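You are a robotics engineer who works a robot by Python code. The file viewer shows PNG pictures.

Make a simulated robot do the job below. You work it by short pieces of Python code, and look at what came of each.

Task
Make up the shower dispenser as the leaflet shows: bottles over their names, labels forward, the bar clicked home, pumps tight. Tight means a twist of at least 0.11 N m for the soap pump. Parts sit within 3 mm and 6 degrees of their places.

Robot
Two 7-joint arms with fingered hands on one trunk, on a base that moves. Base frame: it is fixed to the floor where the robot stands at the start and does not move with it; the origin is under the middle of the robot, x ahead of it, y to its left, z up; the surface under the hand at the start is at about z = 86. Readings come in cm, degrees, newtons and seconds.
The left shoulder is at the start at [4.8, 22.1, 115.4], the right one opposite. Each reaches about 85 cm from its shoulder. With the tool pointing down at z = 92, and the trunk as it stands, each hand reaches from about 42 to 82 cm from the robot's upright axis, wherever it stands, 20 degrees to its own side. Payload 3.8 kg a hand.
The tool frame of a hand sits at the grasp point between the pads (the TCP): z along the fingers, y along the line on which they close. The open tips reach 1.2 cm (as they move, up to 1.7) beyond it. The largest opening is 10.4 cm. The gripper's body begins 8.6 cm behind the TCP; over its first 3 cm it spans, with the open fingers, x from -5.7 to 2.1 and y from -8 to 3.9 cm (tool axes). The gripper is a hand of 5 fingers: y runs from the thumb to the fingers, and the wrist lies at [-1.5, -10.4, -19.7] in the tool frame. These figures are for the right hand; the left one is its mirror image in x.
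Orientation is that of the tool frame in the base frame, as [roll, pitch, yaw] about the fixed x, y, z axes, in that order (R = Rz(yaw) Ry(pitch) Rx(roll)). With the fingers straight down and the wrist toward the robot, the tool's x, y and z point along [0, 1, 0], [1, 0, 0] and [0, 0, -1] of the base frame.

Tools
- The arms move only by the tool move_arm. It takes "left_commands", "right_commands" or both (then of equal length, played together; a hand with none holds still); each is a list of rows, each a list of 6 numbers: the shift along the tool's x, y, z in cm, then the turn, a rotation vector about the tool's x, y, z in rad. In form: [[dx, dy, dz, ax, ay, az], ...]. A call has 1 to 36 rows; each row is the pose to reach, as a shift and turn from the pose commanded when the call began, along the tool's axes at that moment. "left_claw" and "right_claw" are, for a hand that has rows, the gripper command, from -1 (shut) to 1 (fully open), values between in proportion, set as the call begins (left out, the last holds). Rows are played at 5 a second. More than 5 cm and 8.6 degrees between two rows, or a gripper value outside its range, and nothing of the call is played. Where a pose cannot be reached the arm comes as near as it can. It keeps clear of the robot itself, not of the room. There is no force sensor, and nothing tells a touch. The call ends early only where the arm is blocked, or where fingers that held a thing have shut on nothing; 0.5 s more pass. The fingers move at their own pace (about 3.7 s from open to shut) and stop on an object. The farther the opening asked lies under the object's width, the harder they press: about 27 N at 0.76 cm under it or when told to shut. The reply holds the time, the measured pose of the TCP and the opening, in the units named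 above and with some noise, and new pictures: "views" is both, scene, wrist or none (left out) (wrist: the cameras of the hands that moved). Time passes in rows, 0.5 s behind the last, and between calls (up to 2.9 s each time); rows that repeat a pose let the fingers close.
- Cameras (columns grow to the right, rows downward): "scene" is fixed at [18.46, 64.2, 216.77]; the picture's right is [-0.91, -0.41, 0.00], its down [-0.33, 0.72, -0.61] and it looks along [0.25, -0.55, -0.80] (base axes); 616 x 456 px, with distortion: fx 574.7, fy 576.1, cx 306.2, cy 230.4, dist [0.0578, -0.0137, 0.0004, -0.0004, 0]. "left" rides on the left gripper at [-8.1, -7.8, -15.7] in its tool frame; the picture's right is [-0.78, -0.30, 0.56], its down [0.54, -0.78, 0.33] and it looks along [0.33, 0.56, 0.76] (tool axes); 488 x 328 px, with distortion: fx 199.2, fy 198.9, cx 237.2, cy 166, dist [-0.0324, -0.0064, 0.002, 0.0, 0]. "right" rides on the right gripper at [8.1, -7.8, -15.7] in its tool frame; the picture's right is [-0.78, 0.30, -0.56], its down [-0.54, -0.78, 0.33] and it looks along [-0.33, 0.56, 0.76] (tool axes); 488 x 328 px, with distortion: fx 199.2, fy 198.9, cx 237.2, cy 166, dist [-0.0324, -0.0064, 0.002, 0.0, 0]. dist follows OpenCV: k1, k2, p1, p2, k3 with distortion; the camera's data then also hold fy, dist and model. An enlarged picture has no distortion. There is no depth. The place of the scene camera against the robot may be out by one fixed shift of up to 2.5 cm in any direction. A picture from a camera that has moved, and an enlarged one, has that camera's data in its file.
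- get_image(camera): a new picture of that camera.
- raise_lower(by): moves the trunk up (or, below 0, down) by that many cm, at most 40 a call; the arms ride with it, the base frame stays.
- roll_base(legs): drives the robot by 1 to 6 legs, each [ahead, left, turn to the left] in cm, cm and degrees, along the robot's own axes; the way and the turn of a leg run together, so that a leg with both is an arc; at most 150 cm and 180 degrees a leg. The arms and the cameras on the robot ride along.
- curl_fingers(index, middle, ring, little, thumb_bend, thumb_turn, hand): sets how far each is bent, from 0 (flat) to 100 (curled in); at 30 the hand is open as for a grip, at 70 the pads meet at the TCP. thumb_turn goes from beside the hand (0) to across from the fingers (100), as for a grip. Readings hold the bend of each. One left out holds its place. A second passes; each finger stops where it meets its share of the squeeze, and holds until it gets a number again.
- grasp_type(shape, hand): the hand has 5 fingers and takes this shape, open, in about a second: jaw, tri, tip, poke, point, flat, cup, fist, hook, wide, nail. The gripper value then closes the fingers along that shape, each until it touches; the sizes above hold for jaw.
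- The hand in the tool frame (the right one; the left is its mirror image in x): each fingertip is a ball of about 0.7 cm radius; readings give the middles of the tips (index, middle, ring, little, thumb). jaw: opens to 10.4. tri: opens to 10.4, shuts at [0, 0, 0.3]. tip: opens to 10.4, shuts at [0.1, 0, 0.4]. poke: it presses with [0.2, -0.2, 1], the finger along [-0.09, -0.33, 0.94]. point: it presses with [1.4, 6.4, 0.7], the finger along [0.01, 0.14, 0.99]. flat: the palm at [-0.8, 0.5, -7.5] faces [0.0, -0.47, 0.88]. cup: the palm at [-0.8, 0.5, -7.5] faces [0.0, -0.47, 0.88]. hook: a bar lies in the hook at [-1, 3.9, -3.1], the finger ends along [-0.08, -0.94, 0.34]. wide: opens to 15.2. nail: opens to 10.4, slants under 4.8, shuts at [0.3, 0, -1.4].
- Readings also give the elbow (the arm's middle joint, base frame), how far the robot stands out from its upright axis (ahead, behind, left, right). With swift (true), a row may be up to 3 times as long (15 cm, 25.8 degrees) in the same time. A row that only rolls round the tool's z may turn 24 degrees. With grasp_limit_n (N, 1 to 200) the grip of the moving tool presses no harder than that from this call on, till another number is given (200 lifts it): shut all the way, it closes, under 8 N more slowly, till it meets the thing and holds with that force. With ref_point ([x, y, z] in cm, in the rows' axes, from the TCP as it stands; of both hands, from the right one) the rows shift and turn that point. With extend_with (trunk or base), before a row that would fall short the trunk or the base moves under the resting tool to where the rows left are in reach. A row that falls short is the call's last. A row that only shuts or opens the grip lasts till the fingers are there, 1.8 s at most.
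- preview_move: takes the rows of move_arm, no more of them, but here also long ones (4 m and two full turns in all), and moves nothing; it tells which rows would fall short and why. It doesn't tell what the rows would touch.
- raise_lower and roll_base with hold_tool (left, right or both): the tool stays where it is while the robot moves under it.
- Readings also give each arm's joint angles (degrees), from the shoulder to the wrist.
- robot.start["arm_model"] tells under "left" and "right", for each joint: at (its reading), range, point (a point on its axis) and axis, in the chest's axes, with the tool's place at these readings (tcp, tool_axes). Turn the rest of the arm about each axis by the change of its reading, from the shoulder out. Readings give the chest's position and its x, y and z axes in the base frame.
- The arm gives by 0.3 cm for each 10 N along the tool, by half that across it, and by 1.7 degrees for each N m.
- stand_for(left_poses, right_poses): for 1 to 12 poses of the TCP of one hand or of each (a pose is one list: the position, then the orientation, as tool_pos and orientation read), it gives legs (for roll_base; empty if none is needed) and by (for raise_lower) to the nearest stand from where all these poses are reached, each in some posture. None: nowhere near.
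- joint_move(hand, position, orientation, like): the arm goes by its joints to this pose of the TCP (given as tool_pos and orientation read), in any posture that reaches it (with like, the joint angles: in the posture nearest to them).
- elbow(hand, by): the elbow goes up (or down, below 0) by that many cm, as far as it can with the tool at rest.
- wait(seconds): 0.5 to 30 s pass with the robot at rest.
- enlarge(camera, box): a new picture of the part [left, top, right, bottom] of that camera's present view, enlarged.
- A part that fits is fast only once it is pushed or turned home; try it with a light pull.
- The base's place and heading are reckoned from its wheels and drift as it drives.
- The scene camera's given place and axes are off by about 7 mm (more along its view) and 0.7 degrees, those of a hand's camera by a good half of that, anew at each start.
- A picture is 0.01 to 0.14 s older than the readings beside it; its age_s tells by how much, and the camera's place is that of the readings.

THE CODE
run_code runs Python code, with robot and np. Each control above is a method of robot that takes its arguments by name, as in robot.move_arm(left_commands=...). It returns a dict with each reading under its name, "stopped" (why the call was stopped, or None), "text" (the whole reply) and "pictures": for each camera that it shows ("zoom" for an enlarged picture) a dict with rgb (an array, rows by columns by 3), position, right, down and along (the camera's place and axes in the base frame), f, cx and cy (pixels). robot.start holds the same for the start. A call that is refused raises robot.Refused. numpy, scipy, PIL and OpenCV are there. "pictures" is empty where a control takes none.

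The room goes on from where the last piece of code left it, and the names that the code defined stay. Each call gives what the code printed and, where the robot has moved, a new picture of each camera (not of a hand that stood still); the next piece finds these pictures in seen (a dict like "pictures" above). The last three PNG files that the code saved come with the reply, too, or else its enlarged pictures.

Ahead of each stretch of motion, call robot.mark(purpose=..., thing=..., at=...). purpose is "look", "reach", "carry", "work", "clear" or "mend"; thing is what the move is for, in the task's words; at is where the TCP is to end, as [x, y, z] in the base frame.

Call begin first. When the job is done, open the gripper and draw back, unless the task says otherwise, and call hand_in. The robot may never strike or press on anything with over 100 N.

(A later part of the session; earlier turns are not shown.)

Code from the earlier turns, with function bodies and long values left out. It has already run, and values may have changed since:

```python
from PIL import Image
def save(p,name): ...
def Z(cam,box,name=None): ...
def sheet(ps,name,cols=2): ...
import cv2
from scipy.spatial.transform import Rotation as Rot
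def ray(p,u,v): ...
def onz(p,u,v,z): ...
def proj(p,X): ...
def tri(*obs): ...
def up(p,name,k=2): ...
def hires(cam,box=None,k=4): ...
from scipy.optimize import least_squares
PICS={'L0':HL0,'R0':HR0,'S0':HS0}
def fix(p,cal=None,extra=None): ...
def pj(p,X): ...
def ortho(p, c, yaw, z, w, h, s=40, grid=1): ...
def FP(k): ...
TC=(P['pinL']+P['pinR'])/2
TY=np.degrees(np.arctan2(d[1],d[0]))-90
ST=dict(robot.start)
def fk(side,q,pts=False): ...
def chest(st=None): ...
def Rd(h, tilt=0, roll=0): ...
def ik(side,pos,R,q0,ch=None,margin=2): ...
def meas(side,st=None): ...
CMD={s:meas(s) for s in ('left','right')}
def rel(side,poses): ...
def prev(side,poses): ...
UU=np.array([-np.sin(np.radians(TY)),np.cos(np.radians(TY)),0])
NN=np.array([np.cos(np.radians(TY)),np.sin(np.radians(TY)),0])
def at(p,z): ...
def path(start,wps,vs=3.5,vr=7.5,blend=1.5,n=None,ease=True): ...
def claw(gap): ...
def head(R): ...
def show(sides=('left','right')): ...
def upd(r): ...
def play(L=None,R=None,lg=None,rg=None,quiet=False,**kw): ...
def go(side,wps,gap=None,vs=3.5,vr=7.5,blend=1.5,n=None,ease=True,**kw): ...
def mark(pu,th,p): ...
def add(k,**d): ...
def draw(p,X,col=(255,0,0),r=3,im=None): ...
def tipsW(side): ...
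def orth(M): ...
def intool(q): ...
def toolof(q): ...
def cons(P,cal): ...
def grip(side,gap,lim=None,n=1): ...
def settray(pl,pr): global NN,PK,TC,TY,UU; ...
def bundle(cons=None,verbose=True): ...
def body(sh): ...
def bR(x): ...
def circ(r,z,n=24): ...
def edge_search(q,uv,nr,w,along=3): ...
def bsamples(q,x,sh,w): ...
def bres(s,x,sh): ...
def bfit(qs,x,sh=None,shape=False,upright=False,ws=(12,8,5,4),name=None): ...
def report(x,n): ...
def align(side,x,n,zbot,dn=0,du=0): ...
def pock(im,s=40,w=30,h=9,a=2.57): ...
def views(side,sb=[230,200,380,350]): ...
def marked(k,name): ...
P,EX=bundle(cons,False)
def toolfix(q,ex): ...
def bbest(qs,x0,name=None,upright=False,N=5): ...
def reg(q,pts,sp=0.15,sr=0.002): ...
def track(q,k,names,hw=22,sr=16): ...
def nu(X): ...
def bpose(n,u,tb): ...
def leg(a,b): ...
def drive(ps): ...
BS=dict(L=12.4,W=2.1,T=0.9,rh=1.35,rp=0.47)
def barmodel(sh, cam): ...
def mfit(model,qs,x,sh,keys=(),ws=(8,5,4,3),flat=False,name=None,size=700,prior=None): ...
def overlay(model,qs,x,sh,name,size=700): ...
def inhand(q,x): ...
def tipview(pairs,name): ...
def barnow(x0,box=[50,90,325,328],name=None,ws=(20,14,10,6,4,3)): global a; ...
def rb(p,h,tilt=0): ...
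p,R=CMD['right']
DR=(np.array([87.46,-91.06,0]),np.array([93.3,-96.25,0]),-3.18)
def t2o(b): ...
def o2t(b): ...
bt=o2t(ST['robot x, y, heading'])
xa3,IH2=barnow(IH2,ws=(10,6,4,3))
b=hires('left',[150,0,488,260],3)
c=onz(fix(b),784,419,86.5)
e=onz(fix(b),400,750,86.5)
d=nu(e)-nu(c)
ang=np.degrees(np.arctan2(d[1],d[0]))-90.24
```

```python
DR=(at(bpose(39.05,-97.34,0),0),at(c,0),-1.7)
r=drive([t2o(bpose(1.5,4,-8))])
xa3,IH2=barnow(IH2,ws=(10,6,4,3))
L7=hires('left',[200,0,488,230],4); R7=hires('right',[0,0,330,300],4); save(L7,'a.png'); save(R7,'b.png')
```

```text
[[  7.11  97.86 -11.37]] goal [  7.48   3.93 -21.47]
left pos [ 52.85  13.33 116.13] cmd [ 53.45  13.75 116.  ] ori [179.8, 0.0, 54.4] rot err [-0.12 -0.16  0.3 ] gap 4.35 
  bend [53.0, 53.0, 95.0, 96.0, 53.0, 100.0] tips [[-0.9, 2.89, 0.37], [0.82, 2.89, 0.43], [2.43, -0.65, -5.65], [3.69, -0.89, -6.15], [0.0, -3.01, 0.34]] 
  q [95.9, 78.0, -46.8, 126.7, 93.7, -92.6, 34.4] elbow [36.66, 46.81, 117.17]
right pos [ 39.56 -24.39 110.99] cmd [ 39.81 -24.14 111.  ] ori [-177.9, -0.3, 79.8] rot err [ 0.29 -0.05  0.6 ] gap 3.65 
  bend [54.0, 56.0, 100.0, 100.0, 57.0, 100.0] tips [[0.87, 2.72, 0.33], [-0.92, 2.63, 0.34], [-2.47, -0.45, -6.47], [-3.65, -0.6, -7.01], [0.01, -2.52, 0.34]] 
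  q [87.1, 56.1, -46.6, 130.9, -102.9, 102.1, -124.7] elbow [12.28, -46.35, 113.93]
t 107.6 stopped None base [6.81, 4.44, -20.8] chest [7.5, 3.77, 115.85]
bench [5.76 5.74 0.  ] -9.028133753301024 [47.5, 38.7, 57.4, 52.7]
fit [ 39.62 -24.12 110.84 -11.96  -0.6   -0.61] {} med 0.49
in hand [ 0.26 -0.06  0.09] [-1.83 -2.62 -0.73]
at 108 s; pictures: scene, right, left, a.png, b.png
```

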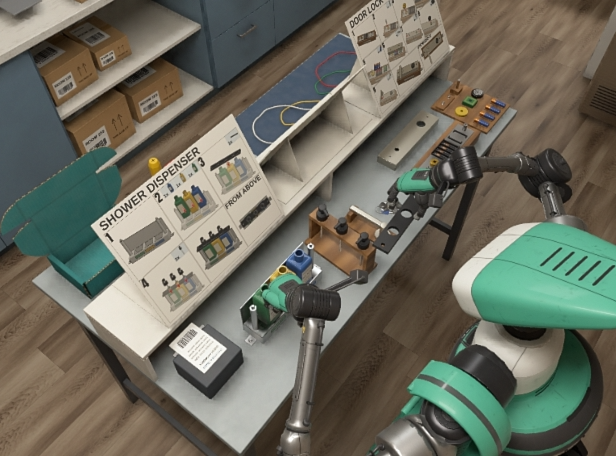

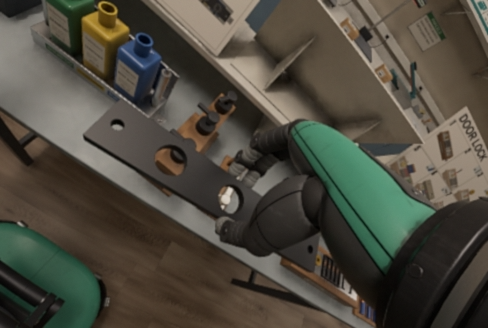

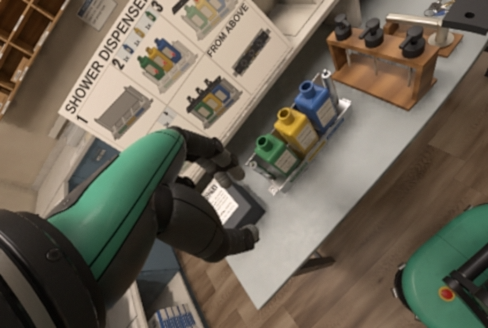

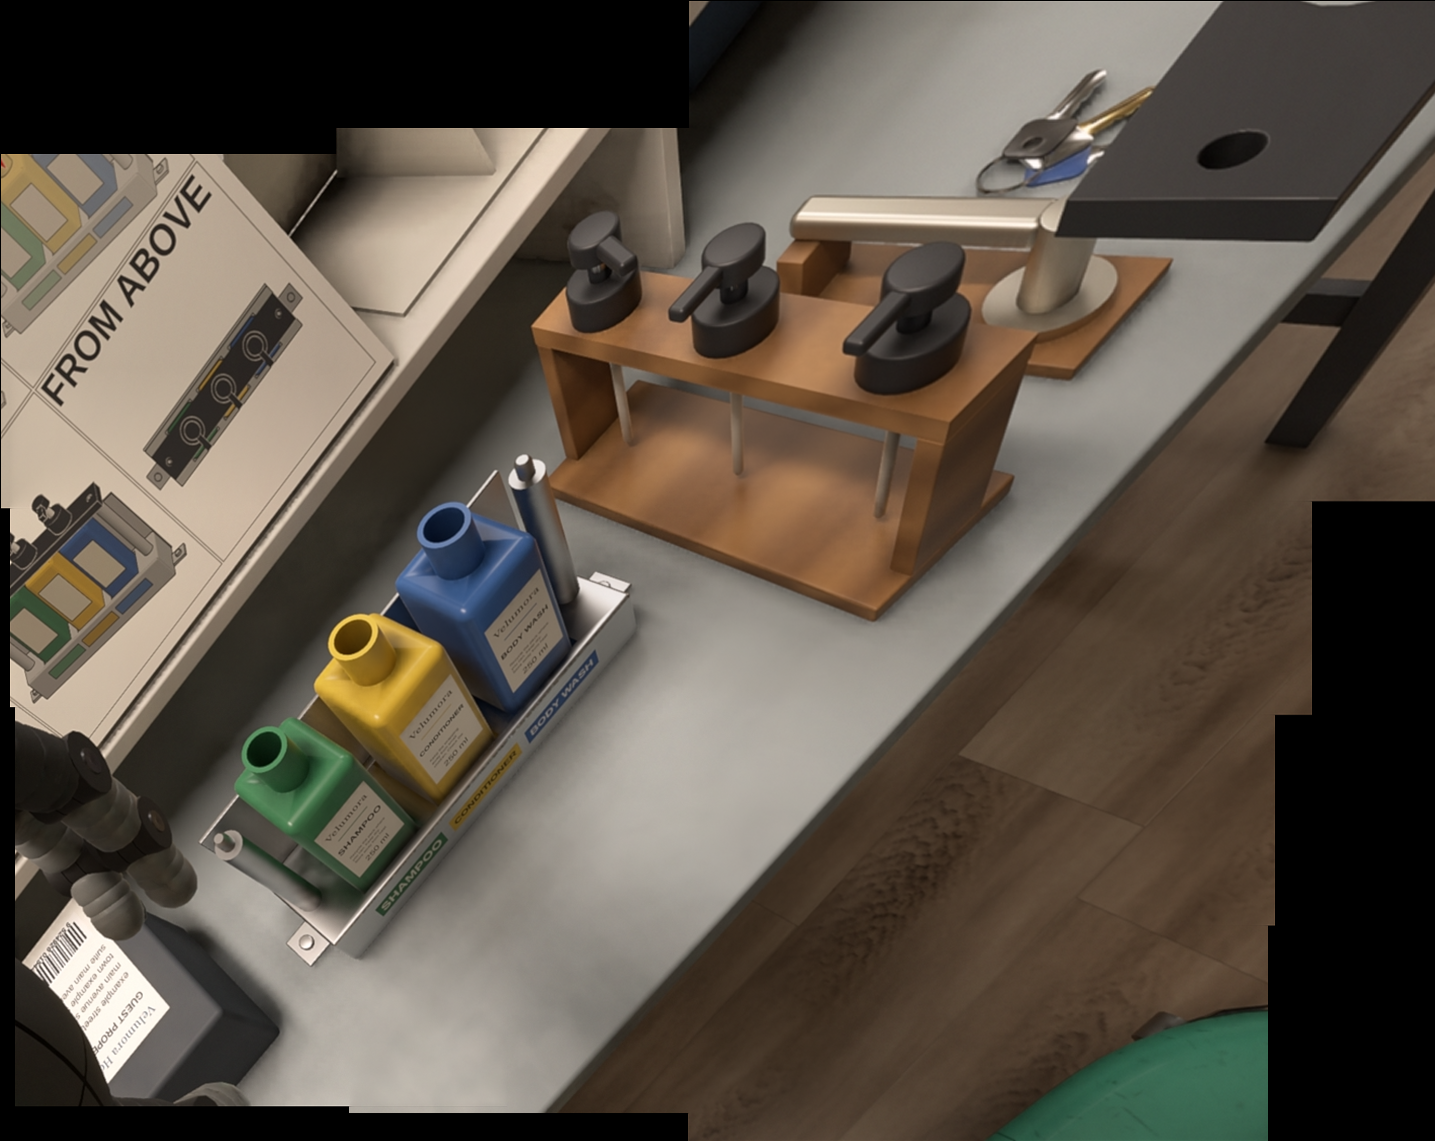

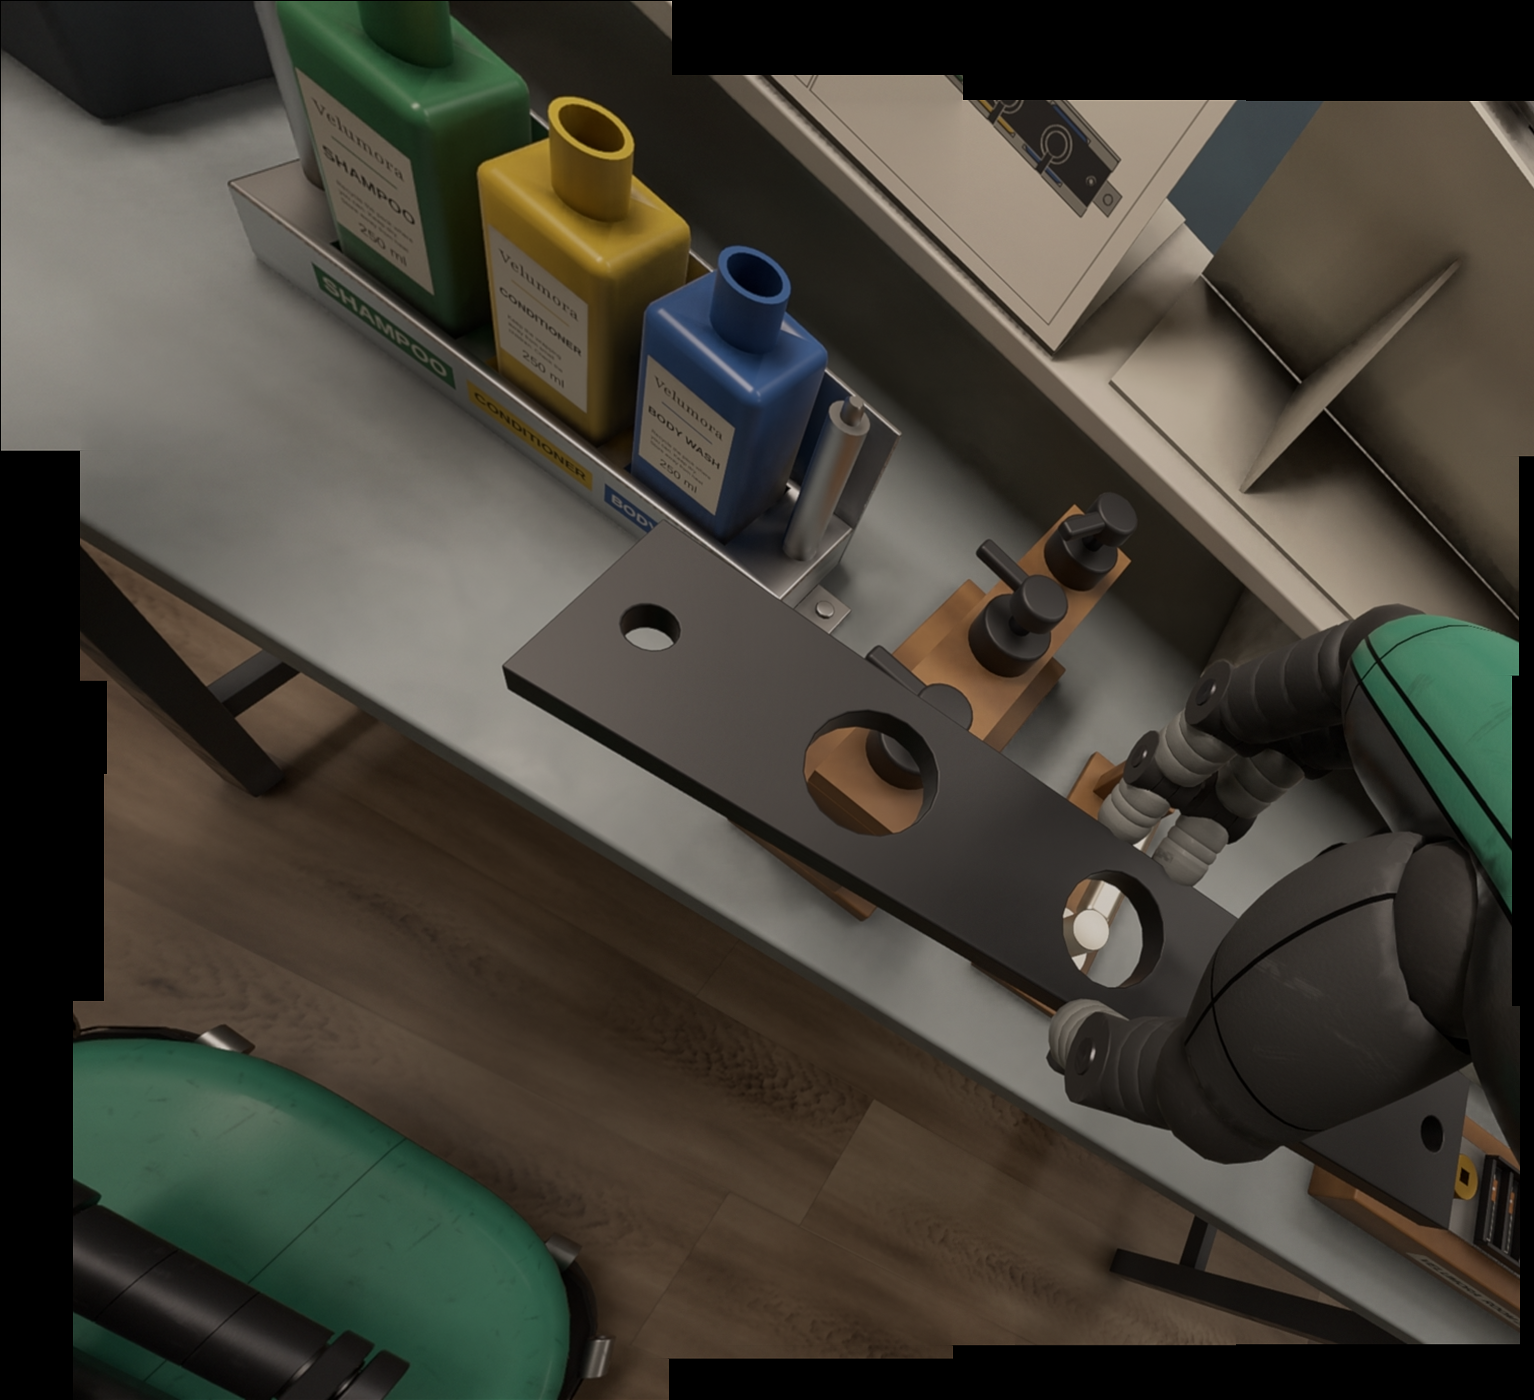

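```python
oL=dict(pinL=(220,839),pinR=(524,461),scrL=(307,942),bpL=(200,840),bpR=(497,471),trFL=(334,945),trFR=(629,594),lf2=(222,561),lf3=(377,361),shelf=(403,314),P3=(593,229),P2=(734,245),P1=(925,268),rk2=(532,327),ring=(1004,176),rk3=(1036,334))
oR=dict(pinR=(855,403),scrR=(824,609),bpR=(900,433),trFL=(231,184),lf3=(1048,324),shelf=(1110,383),P3=(1115,514),P2=(1044,598),hand=(1091,930))
def tf(q,v):
    D=Rot.from_euler('z',v[2],degrees=True).as_matrix(); o=dict(q); o['position']=D@(q['position']-[50,0,0])+[50+v[0],v[1],0]
    for k in('right','down','along'): o[k]=D@q[k]
    return o
o=least_squares(lambda v:np.concatenate([(pj(fix(tf(q,v)),np.array([P[n] for n in d]))-np.array(list(d.values()))).ravel() for q,d in((L7,oL),(R7,oR))]),np.zeros(3),loss='soft_l1',f_scale=3)
DV=o.x; print(DV,o.fun.round(0))
_hires=hires; _meas=meas
def hires(cam,box=None,k=4):
    q=_hires(cam,box,k); return q if cam=='scene' else tf(q,DV)
def meas(side,st=None):
    p,R=_meas(side,st); D=Rot.from_euler('z',DV[2],degrees=True).as_matrix(); return D@(p-[50,0,0])+[50+DV[0],DV[1],0],D@R
PICS['L7']=tf(L7,DV); PICS['R7']=tf(R7,DV); add('L7',**oL); add('R7',**oR)
S7=hires('scene',[230,195,400,350],5); PICS['S7']=S7
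add('L7',nG=(265,749),nY=(353,637),nB=(445,526),t3=(630,445),t2=(738,475),t1=(879,517))
add('R7',nY=(591,129),nB=(754,275))
add('L6',nG=(154,324),nY=(289,211),nB=(435,91),pinL=(76,417),pinR=(555,27),scrL=(118,576),bpL=(48,431),bpR=(507,57),trFL=(152,571),trFR=(606,244),lf2=(152,131),t3=(672,75),t2=(800,119),t1=(965,186))
add('S0',t3=(682,273),t2=(757,323),t1=(839,381))
cons1=cons
def cons(P,cal): return cons1(P,cal)+[(P[a][2]-P[b][2])/0.05 for a,b in(('nG','nY'),('nB','nY'))]
P,EX=bundle(cons,False); settray(P['pinL'],P['pinR'])
for n in('nG','nY','nB','P1','P2','P3','t1','t2','t3','rk2','pinL','pinR'): print(n,P[n],(P[n]-TC)@NN,(P[n]-TC)@UU)
for s in CMD: CMD[s]=meas(s); print(CMD[s][0],head(CMD[s][1]))
print(toolfix(PICS['L7'],EX['L7'])[0],toolfix(PICS['R7'],EX['R7'])[0])
```

```text
[-7.66 -0.28  2.97] [-0. -2. -2. -1. -1. -1.  1.  1. -0. -1.  1. -1. -0.  1.  0.  1. -1.  1.  2. -0.  1.  1. -0. -1.  0. -1.  0. -1.  4. -7.  2. -2. -1. -4.  0. -1. -1. -1. -4.
 -3.  0. -2.  1. -2.  2. -2.  1. -0. -0. -1.]
scene [ 1.58 -0.77 -1.14] [-0.13 -0.89 -1.17]
left [ 0.05 -0.01  0.12] [-0.18 -0.28  0.27]
right [0.01 0.34 0.58] [-0.18  0.27 -0.22]
L0 [-0.04 -0.01  0.01] [ 0.08 -0.02  0.09]
R0 [-0.04  0.01  0.06] [-0.05  0.07  0.02]
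L1 [ 0.06 -0.04 -0.05] [0.01 0.   0.  ]
L2 [-0.06  0.06 -0.  ] [-0.07 -0.08  0.01]
L3 [ 0.06 -0.06 -0.  ] [ 0.    0.06 -0.  ]
R3 [-0.01  0.02  0.07] [-0.02  0.03 -0.02]
L4 [-0.02  0.05 -0.  ] [-0.05 -0.01 -0.02]
R4 [-0.01 -0.05 -0.  ] [ 0.04 -0.01 -0.  ]
R5 [ 0.01  0.04 -0.04] [-0.05 -0.03 -0.03]
L6 [-0.01 -0.06  0.07] [ 0.01 -0.15 -0.04]
L7 [-0.05  0.02 -0.01] [0.   0.11 0.01]
R7 [ 0.03  0.02 -0.08] [ 0.04 -0.02  0.01]
[ 55.27  -2.54 100.43] -11.777530496662678 22.36073668850334 6.401867718283387
nG [ 56.63   3.79 101.95] 0.030630284391849276 6.477952960246264
nY [ 55.33  -2.64 101.95] 0.07176979116349001 -0.08803843759875983
nB [ 53.97  -8.79 101.95] -0.0018069916376488905 -6.377418618808335
P1 [ 41.55 -21.07 101.68] -9.654489527362516 -20.942084983939147
P2 [ 48.44 -23.04 101.69] -2.5023280105020276 -21.45791726449429
P3 [ 54.96 -24.78 101.69] 4.230697813081635 -21.83079951413533
t1 [ 41.59 -21.23  87.67] -9.57738753089355 -21.091158143452517
t2 [ 48.46 -23.08  87.83] -2.4749638027863137 -21.49238518599182
t3 [ 55.13 -25.2   87.2 ] 4.487483163080092 -22.211389854246754
rk2 [ 58.54 -24.03  97.28] 7.582373122724819 -20.373009398006083
pinL [ 57.56   8.4  100.42] 7.222474926348126e-16 11.180366532075157
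pinR [ 52.99 -13.49 100.43] -7.222474926348126e-16 -11.180366532075157
[ 44.49  13.18 116.13] -32.63106482486675
[ 33.17 -25.18 110.99] -7.220064374649384
[ 44.45  13.37 116.14] [ 33.21 -25.16 111.  ]
at 108 s; pictures: 654_zoom.png, 655_zoom.png, 656_zoom.png
```

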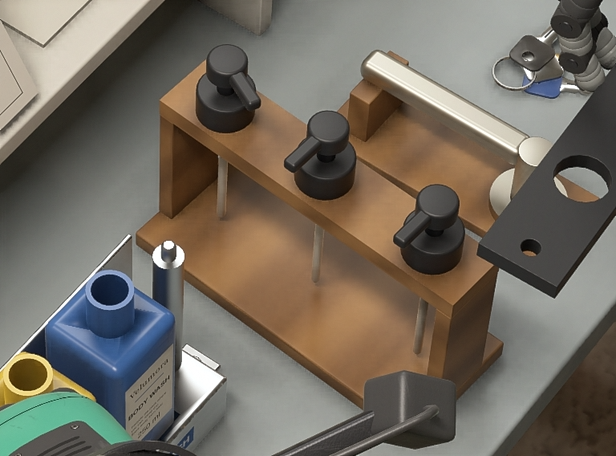

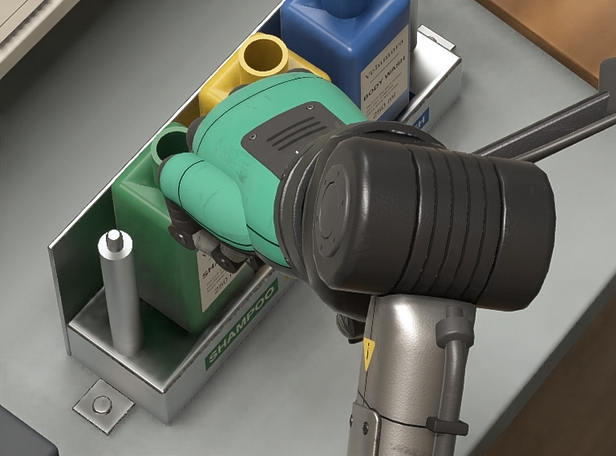

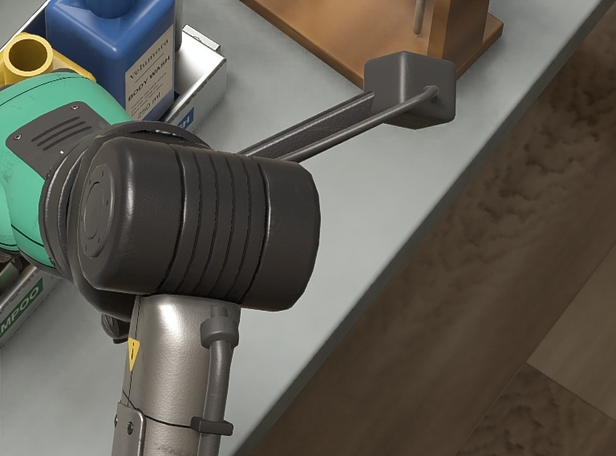

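```python
def hold2tool(ih,pos,yaw):
    R=Rot.from_euler('z',yaw,degrees=True).as_matrix()@ih[1].T; return np.array(pos)-R@ih[0],R
w=hold2tool(IH2,at(TC,103.6),TY)
mark('carry','bar',at(w[0],100.8))
Rp=path(CMD['right'],[(w[0]+[-2,-2,4.5],w[1]),w],n=20,blend=2.5)
Lp=path(CMD['left'],[([55,23,110],Rd(-45))],n=12); Lp+= [Lp[-1]]*8
print(robot.preview_move(left_commands=rel('left',Lp),right_commands=rel('right',Rp))['text'])
play(L=Lp,R=Rp,lg=1.3)
xa3,IH2=barnow(IH2,ws=(10,6,4,3))
R8=hires('right',[40,20,330,328],4); L8=hires('left',[200,20,420,230],5); S8=hires('scene',[230,195,400,350],5)
save(R8,'a.png'); save(L8,'b.png'); save(S8,'c.png')
def pred(q,ns=None):
    f=fix(q); H,W=q['rgb'].shape[:2]
    print({n:tuple(int(round(v)) for v in pj(f,P[n])[0]) for n in (ns or P) if 0<pj(f,P[n])[0,0]<W and 0<pj(f,P[n])[0,1]<H and n not in'GYB'})
pred(R8); pred(L8)
```

```text
every row is in reach
left fingertips at the last pose, as now bent (base frame): [[65.0, 19.9, 109.5], [66.3, 21.1, 109.5], [65.1, 24.9, 115.5], [66.0, 25.8, 116.1], [61.7, 24.9, 109.6]]
right fingertips at the last pose, as now bent (base frame): [[65.7, -2.9, 103.2], [65.2, -4.6, 103.2], [62.2, -5.6, 110.2], [61.7, -6.8, 110.7], [60.3, -2.6, 103.6]]
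left pos [ 54.92  23.1  109.91] cmd [ 55.  23. 110.] ori [179.9, -0.2, 42.2] rot err [ 0.07 -0.21  0.17] gap 1.41 
  bend [65.0, 65.0, 95.0, 96.0, 64.0, 100.0] tips [[-0.77, 1.34, 0.47], [0.87, 1.39, 0.36], [2.43, -0.65, -5.65], [3.69, -0.89, -6.15], [0.05, -1.47, 0.26]] 
  q [83.6, 86.7, -51.6, 105.8, 100.3, -76.9, -6.6] elbow [33.16, 48.79, 116.24]
right pos [ 55.49  -2.73 103.77] cmd [ 55.29  -2.81 103.68] ori [-177.4, -0.7, 77.2] rot err [-0.11  0.02  0.12] gap 3.65 
  bend [54.0, 56.0, 100.0, 100.0, 57.0, 100.0] tips [[0.87, 2.72, 0.33], [-0.92, 2.63, 0.34], [-2.47, -0.45, -6.47], [-3.65, -0.6, -7.01], [0.01, -2.52, 0.34]] 
  q [96.6, 0.7, -74.1, 75.0, -126.0, 88.8, -118.2] elbow [31.74, -26.25, 115.67]
t 112.2 stopped None base [6.81, 4.43, -20.8] chest [7.51, 3.89, 115.9]
fit [ 55.39  -2.49 103.55 -11.51  -0.37  -0.36] {} med 0.48
in hand [ 0.24 -0.06  0.11] [-1.8  -2.82 -0.81]
{'pinL': (374, 540), 'pinR': (1078, 981), 'scrL': (286, 656), 'scrR': (889, 993), 'bpL': (413, 474), 'bpR': (1053, 898), 'trFR': (878, 1060), 'trFL': (252, 732), 'lf3': (1201, 711), 'lf2': (949, 499), 'lf1': (605, 210), 'shelf': (1242, 733), 'lab3': (316, 186), 'rk': (1014, 883), 'rk2': (1208, 892), 'nG': (583, 640), 'nY': (817, 788), 'nB': (998, 907), 't3': (1050, 976), 't2': (1014, 1122), 't1': (960, 1309)}
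{'pinL': (482, 535), 'scrL': (571, 761), 'scrR': (888, 178), 'bpL': (416, 592), 'trFR': (960, 144), 'trFL': (642, 730), 'lf2': (359, 194), 'lf1': (188, 504), 'lf0': (15, 817), 'lab1': (307, 1061), 'lab2': (410, 873), 'lab3': (193, 766), 'rk': (749, 86), 'nG': (540, 366), 'nY': (646, 171), 't3': (865, 7)}
at 112 s; pictures: scene, right, left, a.png, b.png, c.png
```

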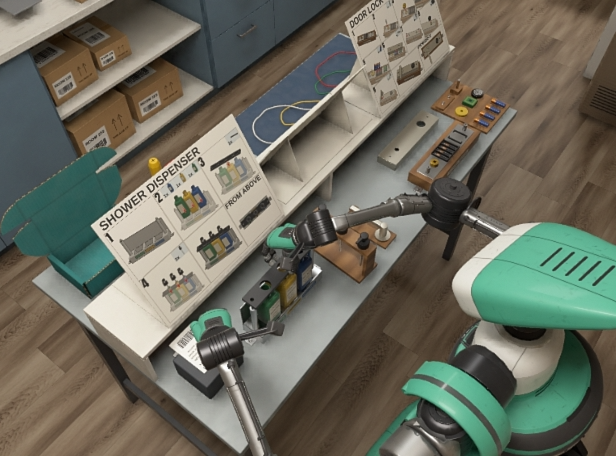

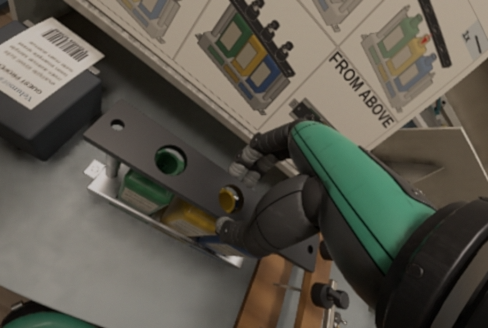

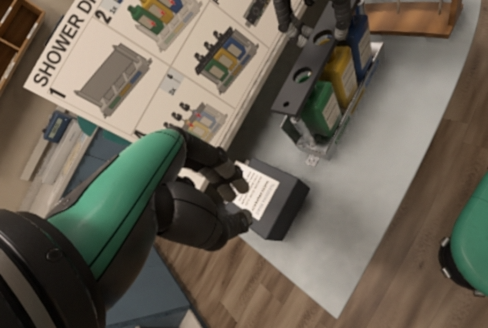

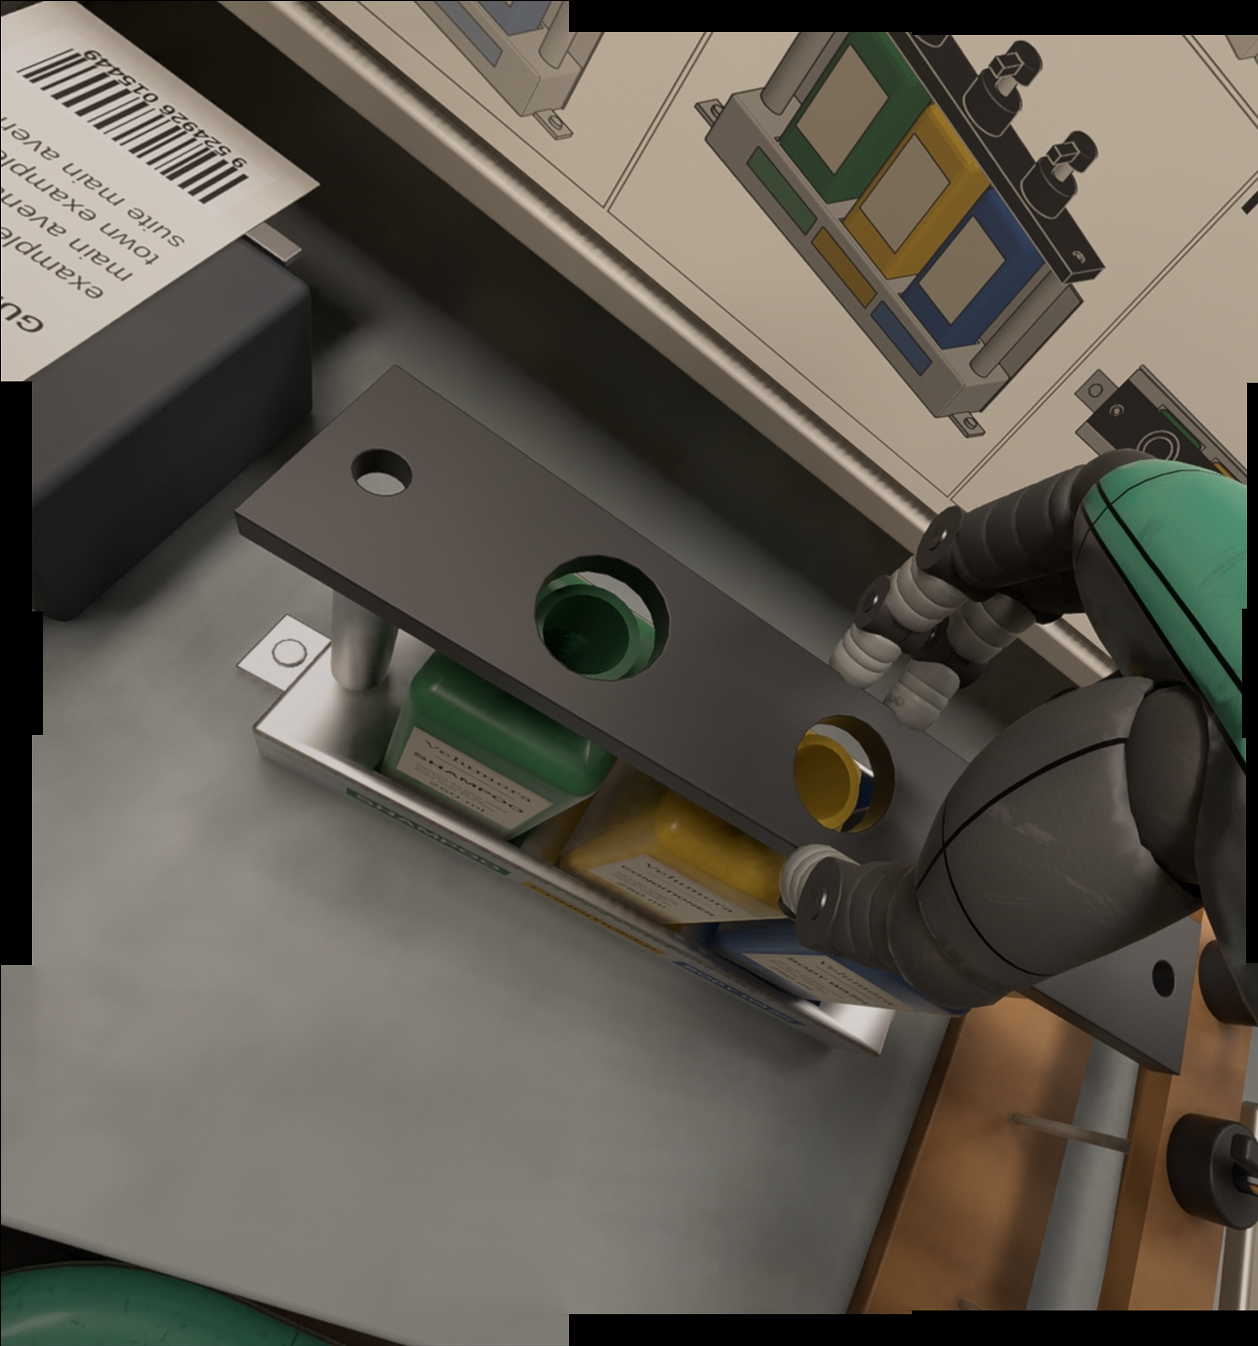

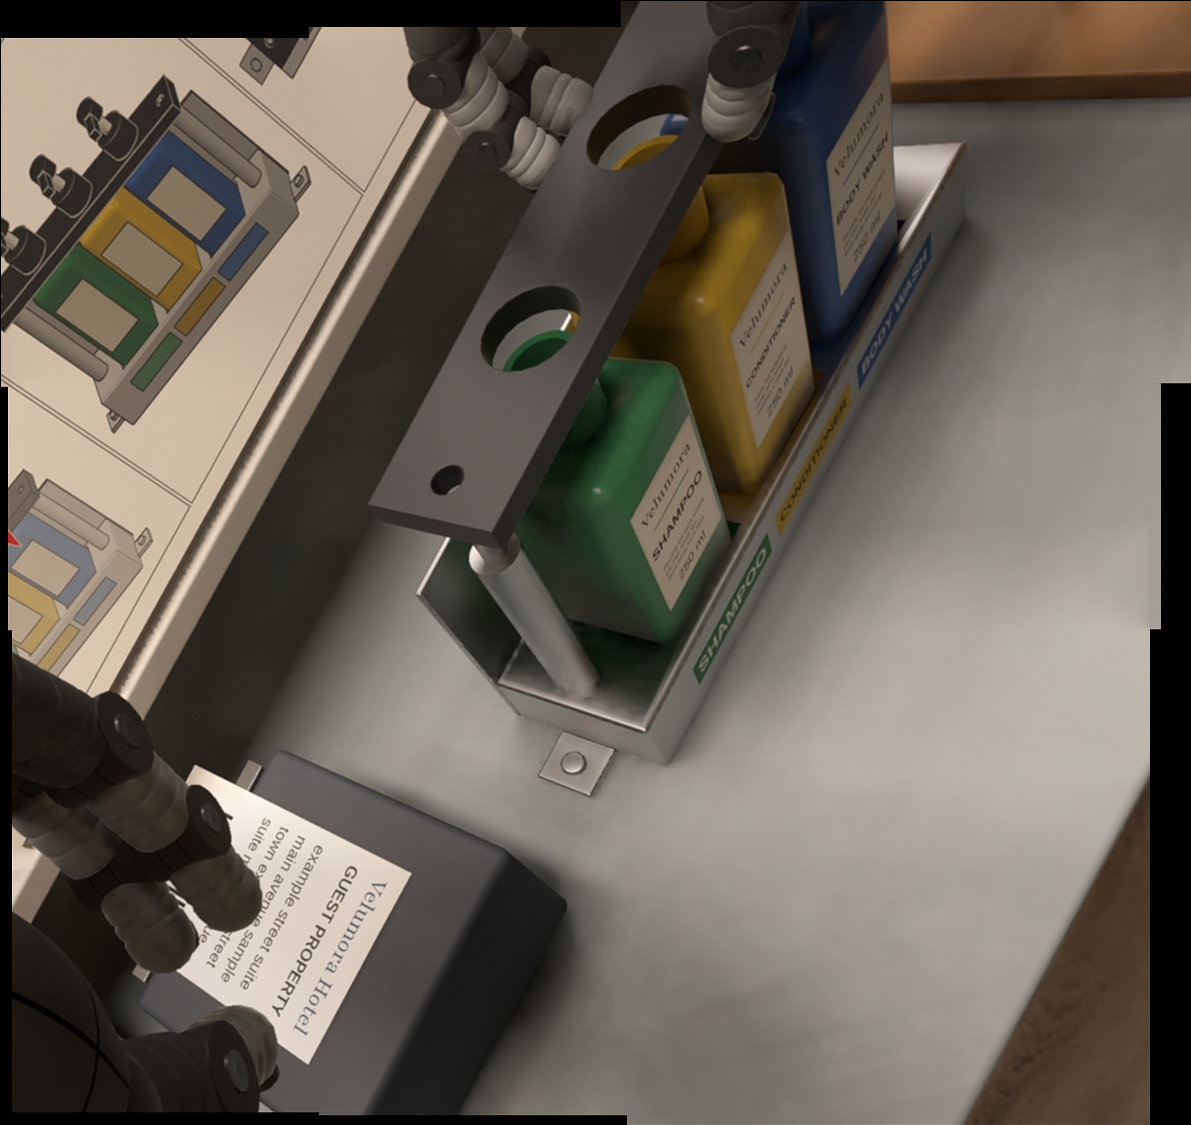

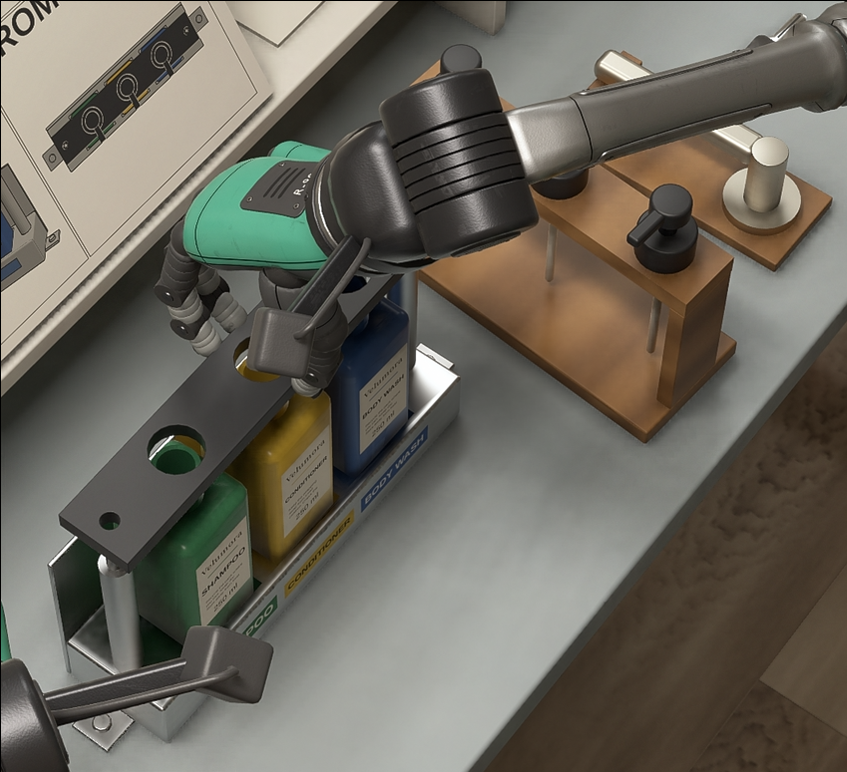

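```python
def regk(k,q,**d):
    PICS[k]=q; add(k,**d); r=reg(q,list(d.items())); EX[k]=r['ex']; return r
aq=regk('R8',R8,scrL=(289,653),trFL=(255,730),trFR=(879,1054),lf2=(950,497),lf1=(607,209),lab3=(319,184),t2=(1013,1119))
bq=regk('L8',L8,scrL=(573,762),bpL=(418,592),trFL=(645,730),trFR=(963,144),lf2=(362,192),lf1=(191,503),lab1=(309,1063),lab2=(411,874),lab3=(194,766))
def brep(x):
    for nm,y in(('L',11.18),('M',0),('R',-11.18)):
        X=x[:3]+bR(x)@[0,y,0]; print(nm,'n %.2f u %.2f z %.2f'%((X-TC)@NN,(X-TC)@UU-y,X[2]),end=' | ')
    print('yaw %.2f pitch %.2f roll %.2f'%(x[3]-TY,x[4],x[5]))
for qs in([aq],[bq],[aq,bq,fix(S8)]):
    x,_=mfit(barmodel,qs,xa3,BS,ws=(10,6,4,3),name='a.png',size=560); brep(x)
im=ortho(aq,TC,TY,101.95,26,7,50,grid=0)
for n in('nG','nY'):
    c=(int((13-(P[n]-TC)@UU)*50),int((3.5-(P[n]-TC)@NN)*50)); cv2.circle(im,c,int(0.93*50),(255,0,0),1); cv2.circle(im,c,int(1.22*50),(255,0,0),1)
Image.fromarray(im).save('b.png')
```

```text
reg [-0.03  0.05 -0.11] [-0.08  0.01 -0.02] res [-0.5  0.4  0.3 -0.9 -0.4  1.5 -0.3 -0.1  0.2 -0.4  0.1  0.6  0.8 -0.7]
reg [-0.07 -0.01  0.1 ] [ 0.01  0.03 -0.03] res [ 0.1 -0.6  0.5  0.1 -0.4  0.8  0.9 -0.2 -0.7  1.1 -1.6  0.2 -0.2 -0.8  0.8 -0.7  0.3  0.1]
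fit [ 55.27  -2.45 103.6  -11.55  -0.19  -0.4 ] {} med 0.49
L n -0.06 u 0.09 z 103.53 | M n -0.02 u 0.09 z 103.60 | R n 0.03 u 0.09 z 103.68 | yaw 0.23 pitch -0.19 roll -0.40
fit [ 55.19  -2.3  103.73 -11.44   0.11  -0.14] {} med 0.45
L n -0.20 u 0.21 z 103.70 | M n -0.13 u 0.22 z 103.73 | R n -0.07 u 0.22 z 103.75 | yaw 0.34 pitch 0.11 roll -0.14
fit [ 55.27  -2.45 103.6  -11.59  -0.42  -0.48] {} med 0.5
L n -0.06 u 0.09 z 103.50 | M n -0.03 u 0.09 z 103.60 | R n 0.01 u 0.09 z 103.69 | yaw 0.19 pitch -0.42 roll -0.48
at 112 s; pictures: a.png, b.png
```

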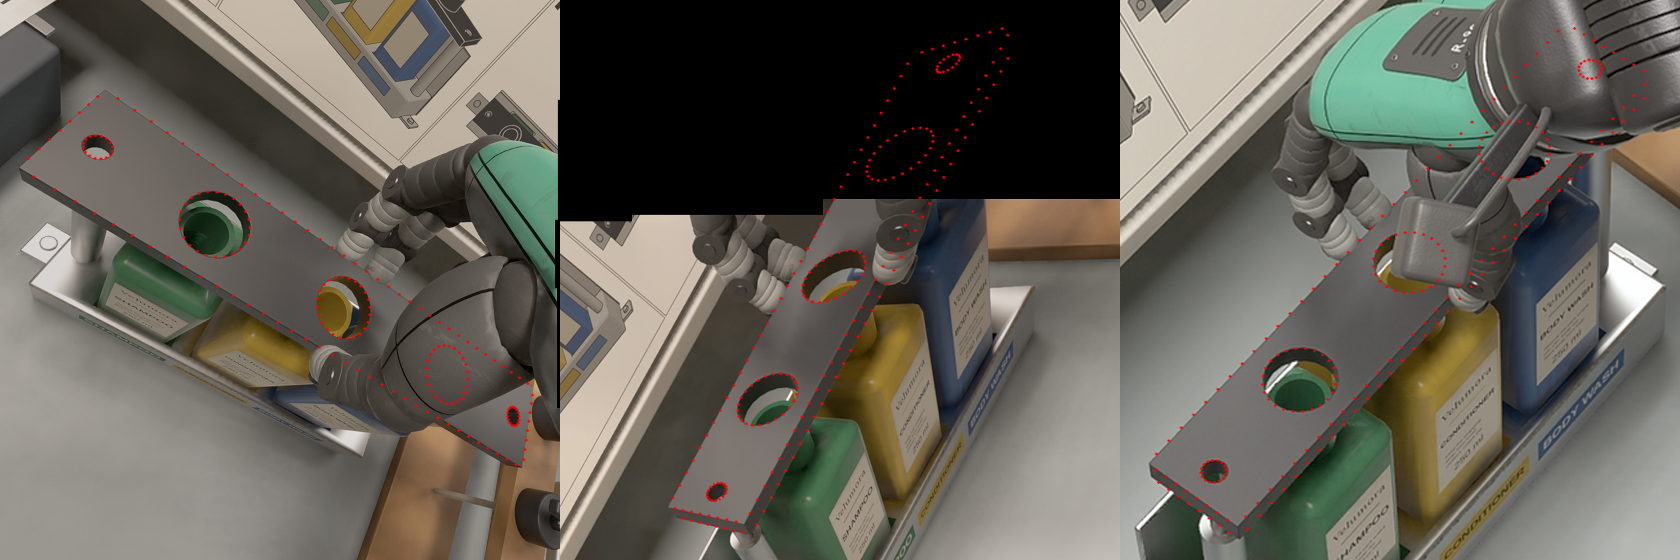

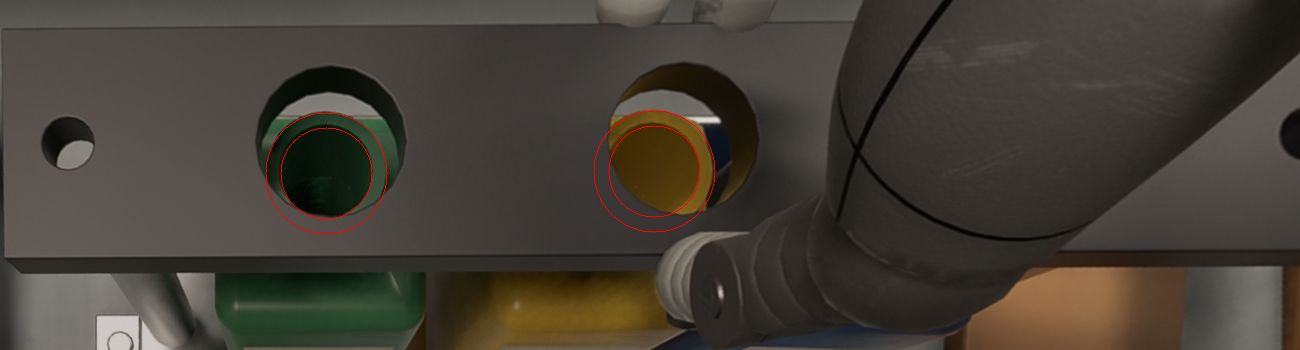

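```python
def moveobj(side,x,pos,yaw,frac=1.0):
    D=Rot.from_euler('z',yaw,degrees=True).as_matrix()@bR(x).T; D=Rot.from_rotvec(frac*Rot.from_matrix(D).as_rotvec()).as_matrix(); p,R=CMD[side]
    return np.array(pos)+D@(p-x[:3]),D@R
go('right',[moveobj('right',x,at(TC+0.05*NN,103.1),TY),moveobj('right',x,at(TC+0.04*NN,101.55),TY)],vs=0.4,blend=0.1)
def barlook(z):
    global aq,bq,sq
    a=hires('right',[40,20,330,328],4); b=hires('left',[200,0,420,230],5); sq=fix(hires('scene',[230,195,400,350],5))
    aq=reg(a,track(a,'R8',['scrL','trFL','trFR','lf2','lf1','lab3'])); bq=reg(b,track(b,'L8',['scrL','bpL','trFL','trFR','lf2','lf1','lab1','lab2','lab3']))
    x,_=mfit(barmodel,[aq,bq,sq],[*at(TC,z),TY,0,0],BS,ws=(16,10,6,4,3)); brep(x)
    overlay(barmodel,[aq],x,BS,'a.png',1000); overlay(barmodel,[bq,sq],x,BS,'b.png',750); return x
x=barlook(101.55)
```

```text
right pos [ 55.53  -2.97 102.01] cmd [ 55.34  -2.91 101.63] ori [-177.2, -1.1, 76.7] rot err [-0.24 -0.16 -0.19] gap 3.65 
  bend [54.0, 56.0, 100.0, 100.0, 57.0, 100.0] tips [[0.78, 2.65, 0.38], [-0.8, 2.64, 0.39], [-2.47, -0.45, -6.47], [-3.65, -0.6, -7.01], [0.01, -2.52, 0.34]] 
  q [95.0, 1.4, -75.3, 75.6, -126.8, 87.4, -116.9] elbow [31.56, -26.68, 114.83]
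t 113.9 stopped None base [6.81, 4.43, -20.8] chest [7.53, 3.83, 115.95]
reg [-0.01  0.15 -0.06] [-0.09  0.    0.01] res [-0.3  0.1 -0.1 -0.2 -0.   0.3  0.1 -0.3  0.2  0.5]
reg [ 0.07 -0.02 -0.02] [-0.01  0.05  0.04] res [ 0.6  0.1 -0.3 -0.1  0.3 -0.4  0.   0.1  0.3  0.1  0.2 -0.1 -0.3 -0.1 -0.4 -0.1 -0.   0.5]
fit [ 55.47  -2.91 101.18 -13.19  -9.96   1.73] {} med 1.09
L n 0.49 u -0.33 z 101.52 | M n 0.27 u -0.32 z 101.18 | R n 0.05 u -0.31 z 100.85 | yaw -1.41 pitch -9.96 roll 1.73
at 114 s; pictures: scene, right, a.png, b.png
```

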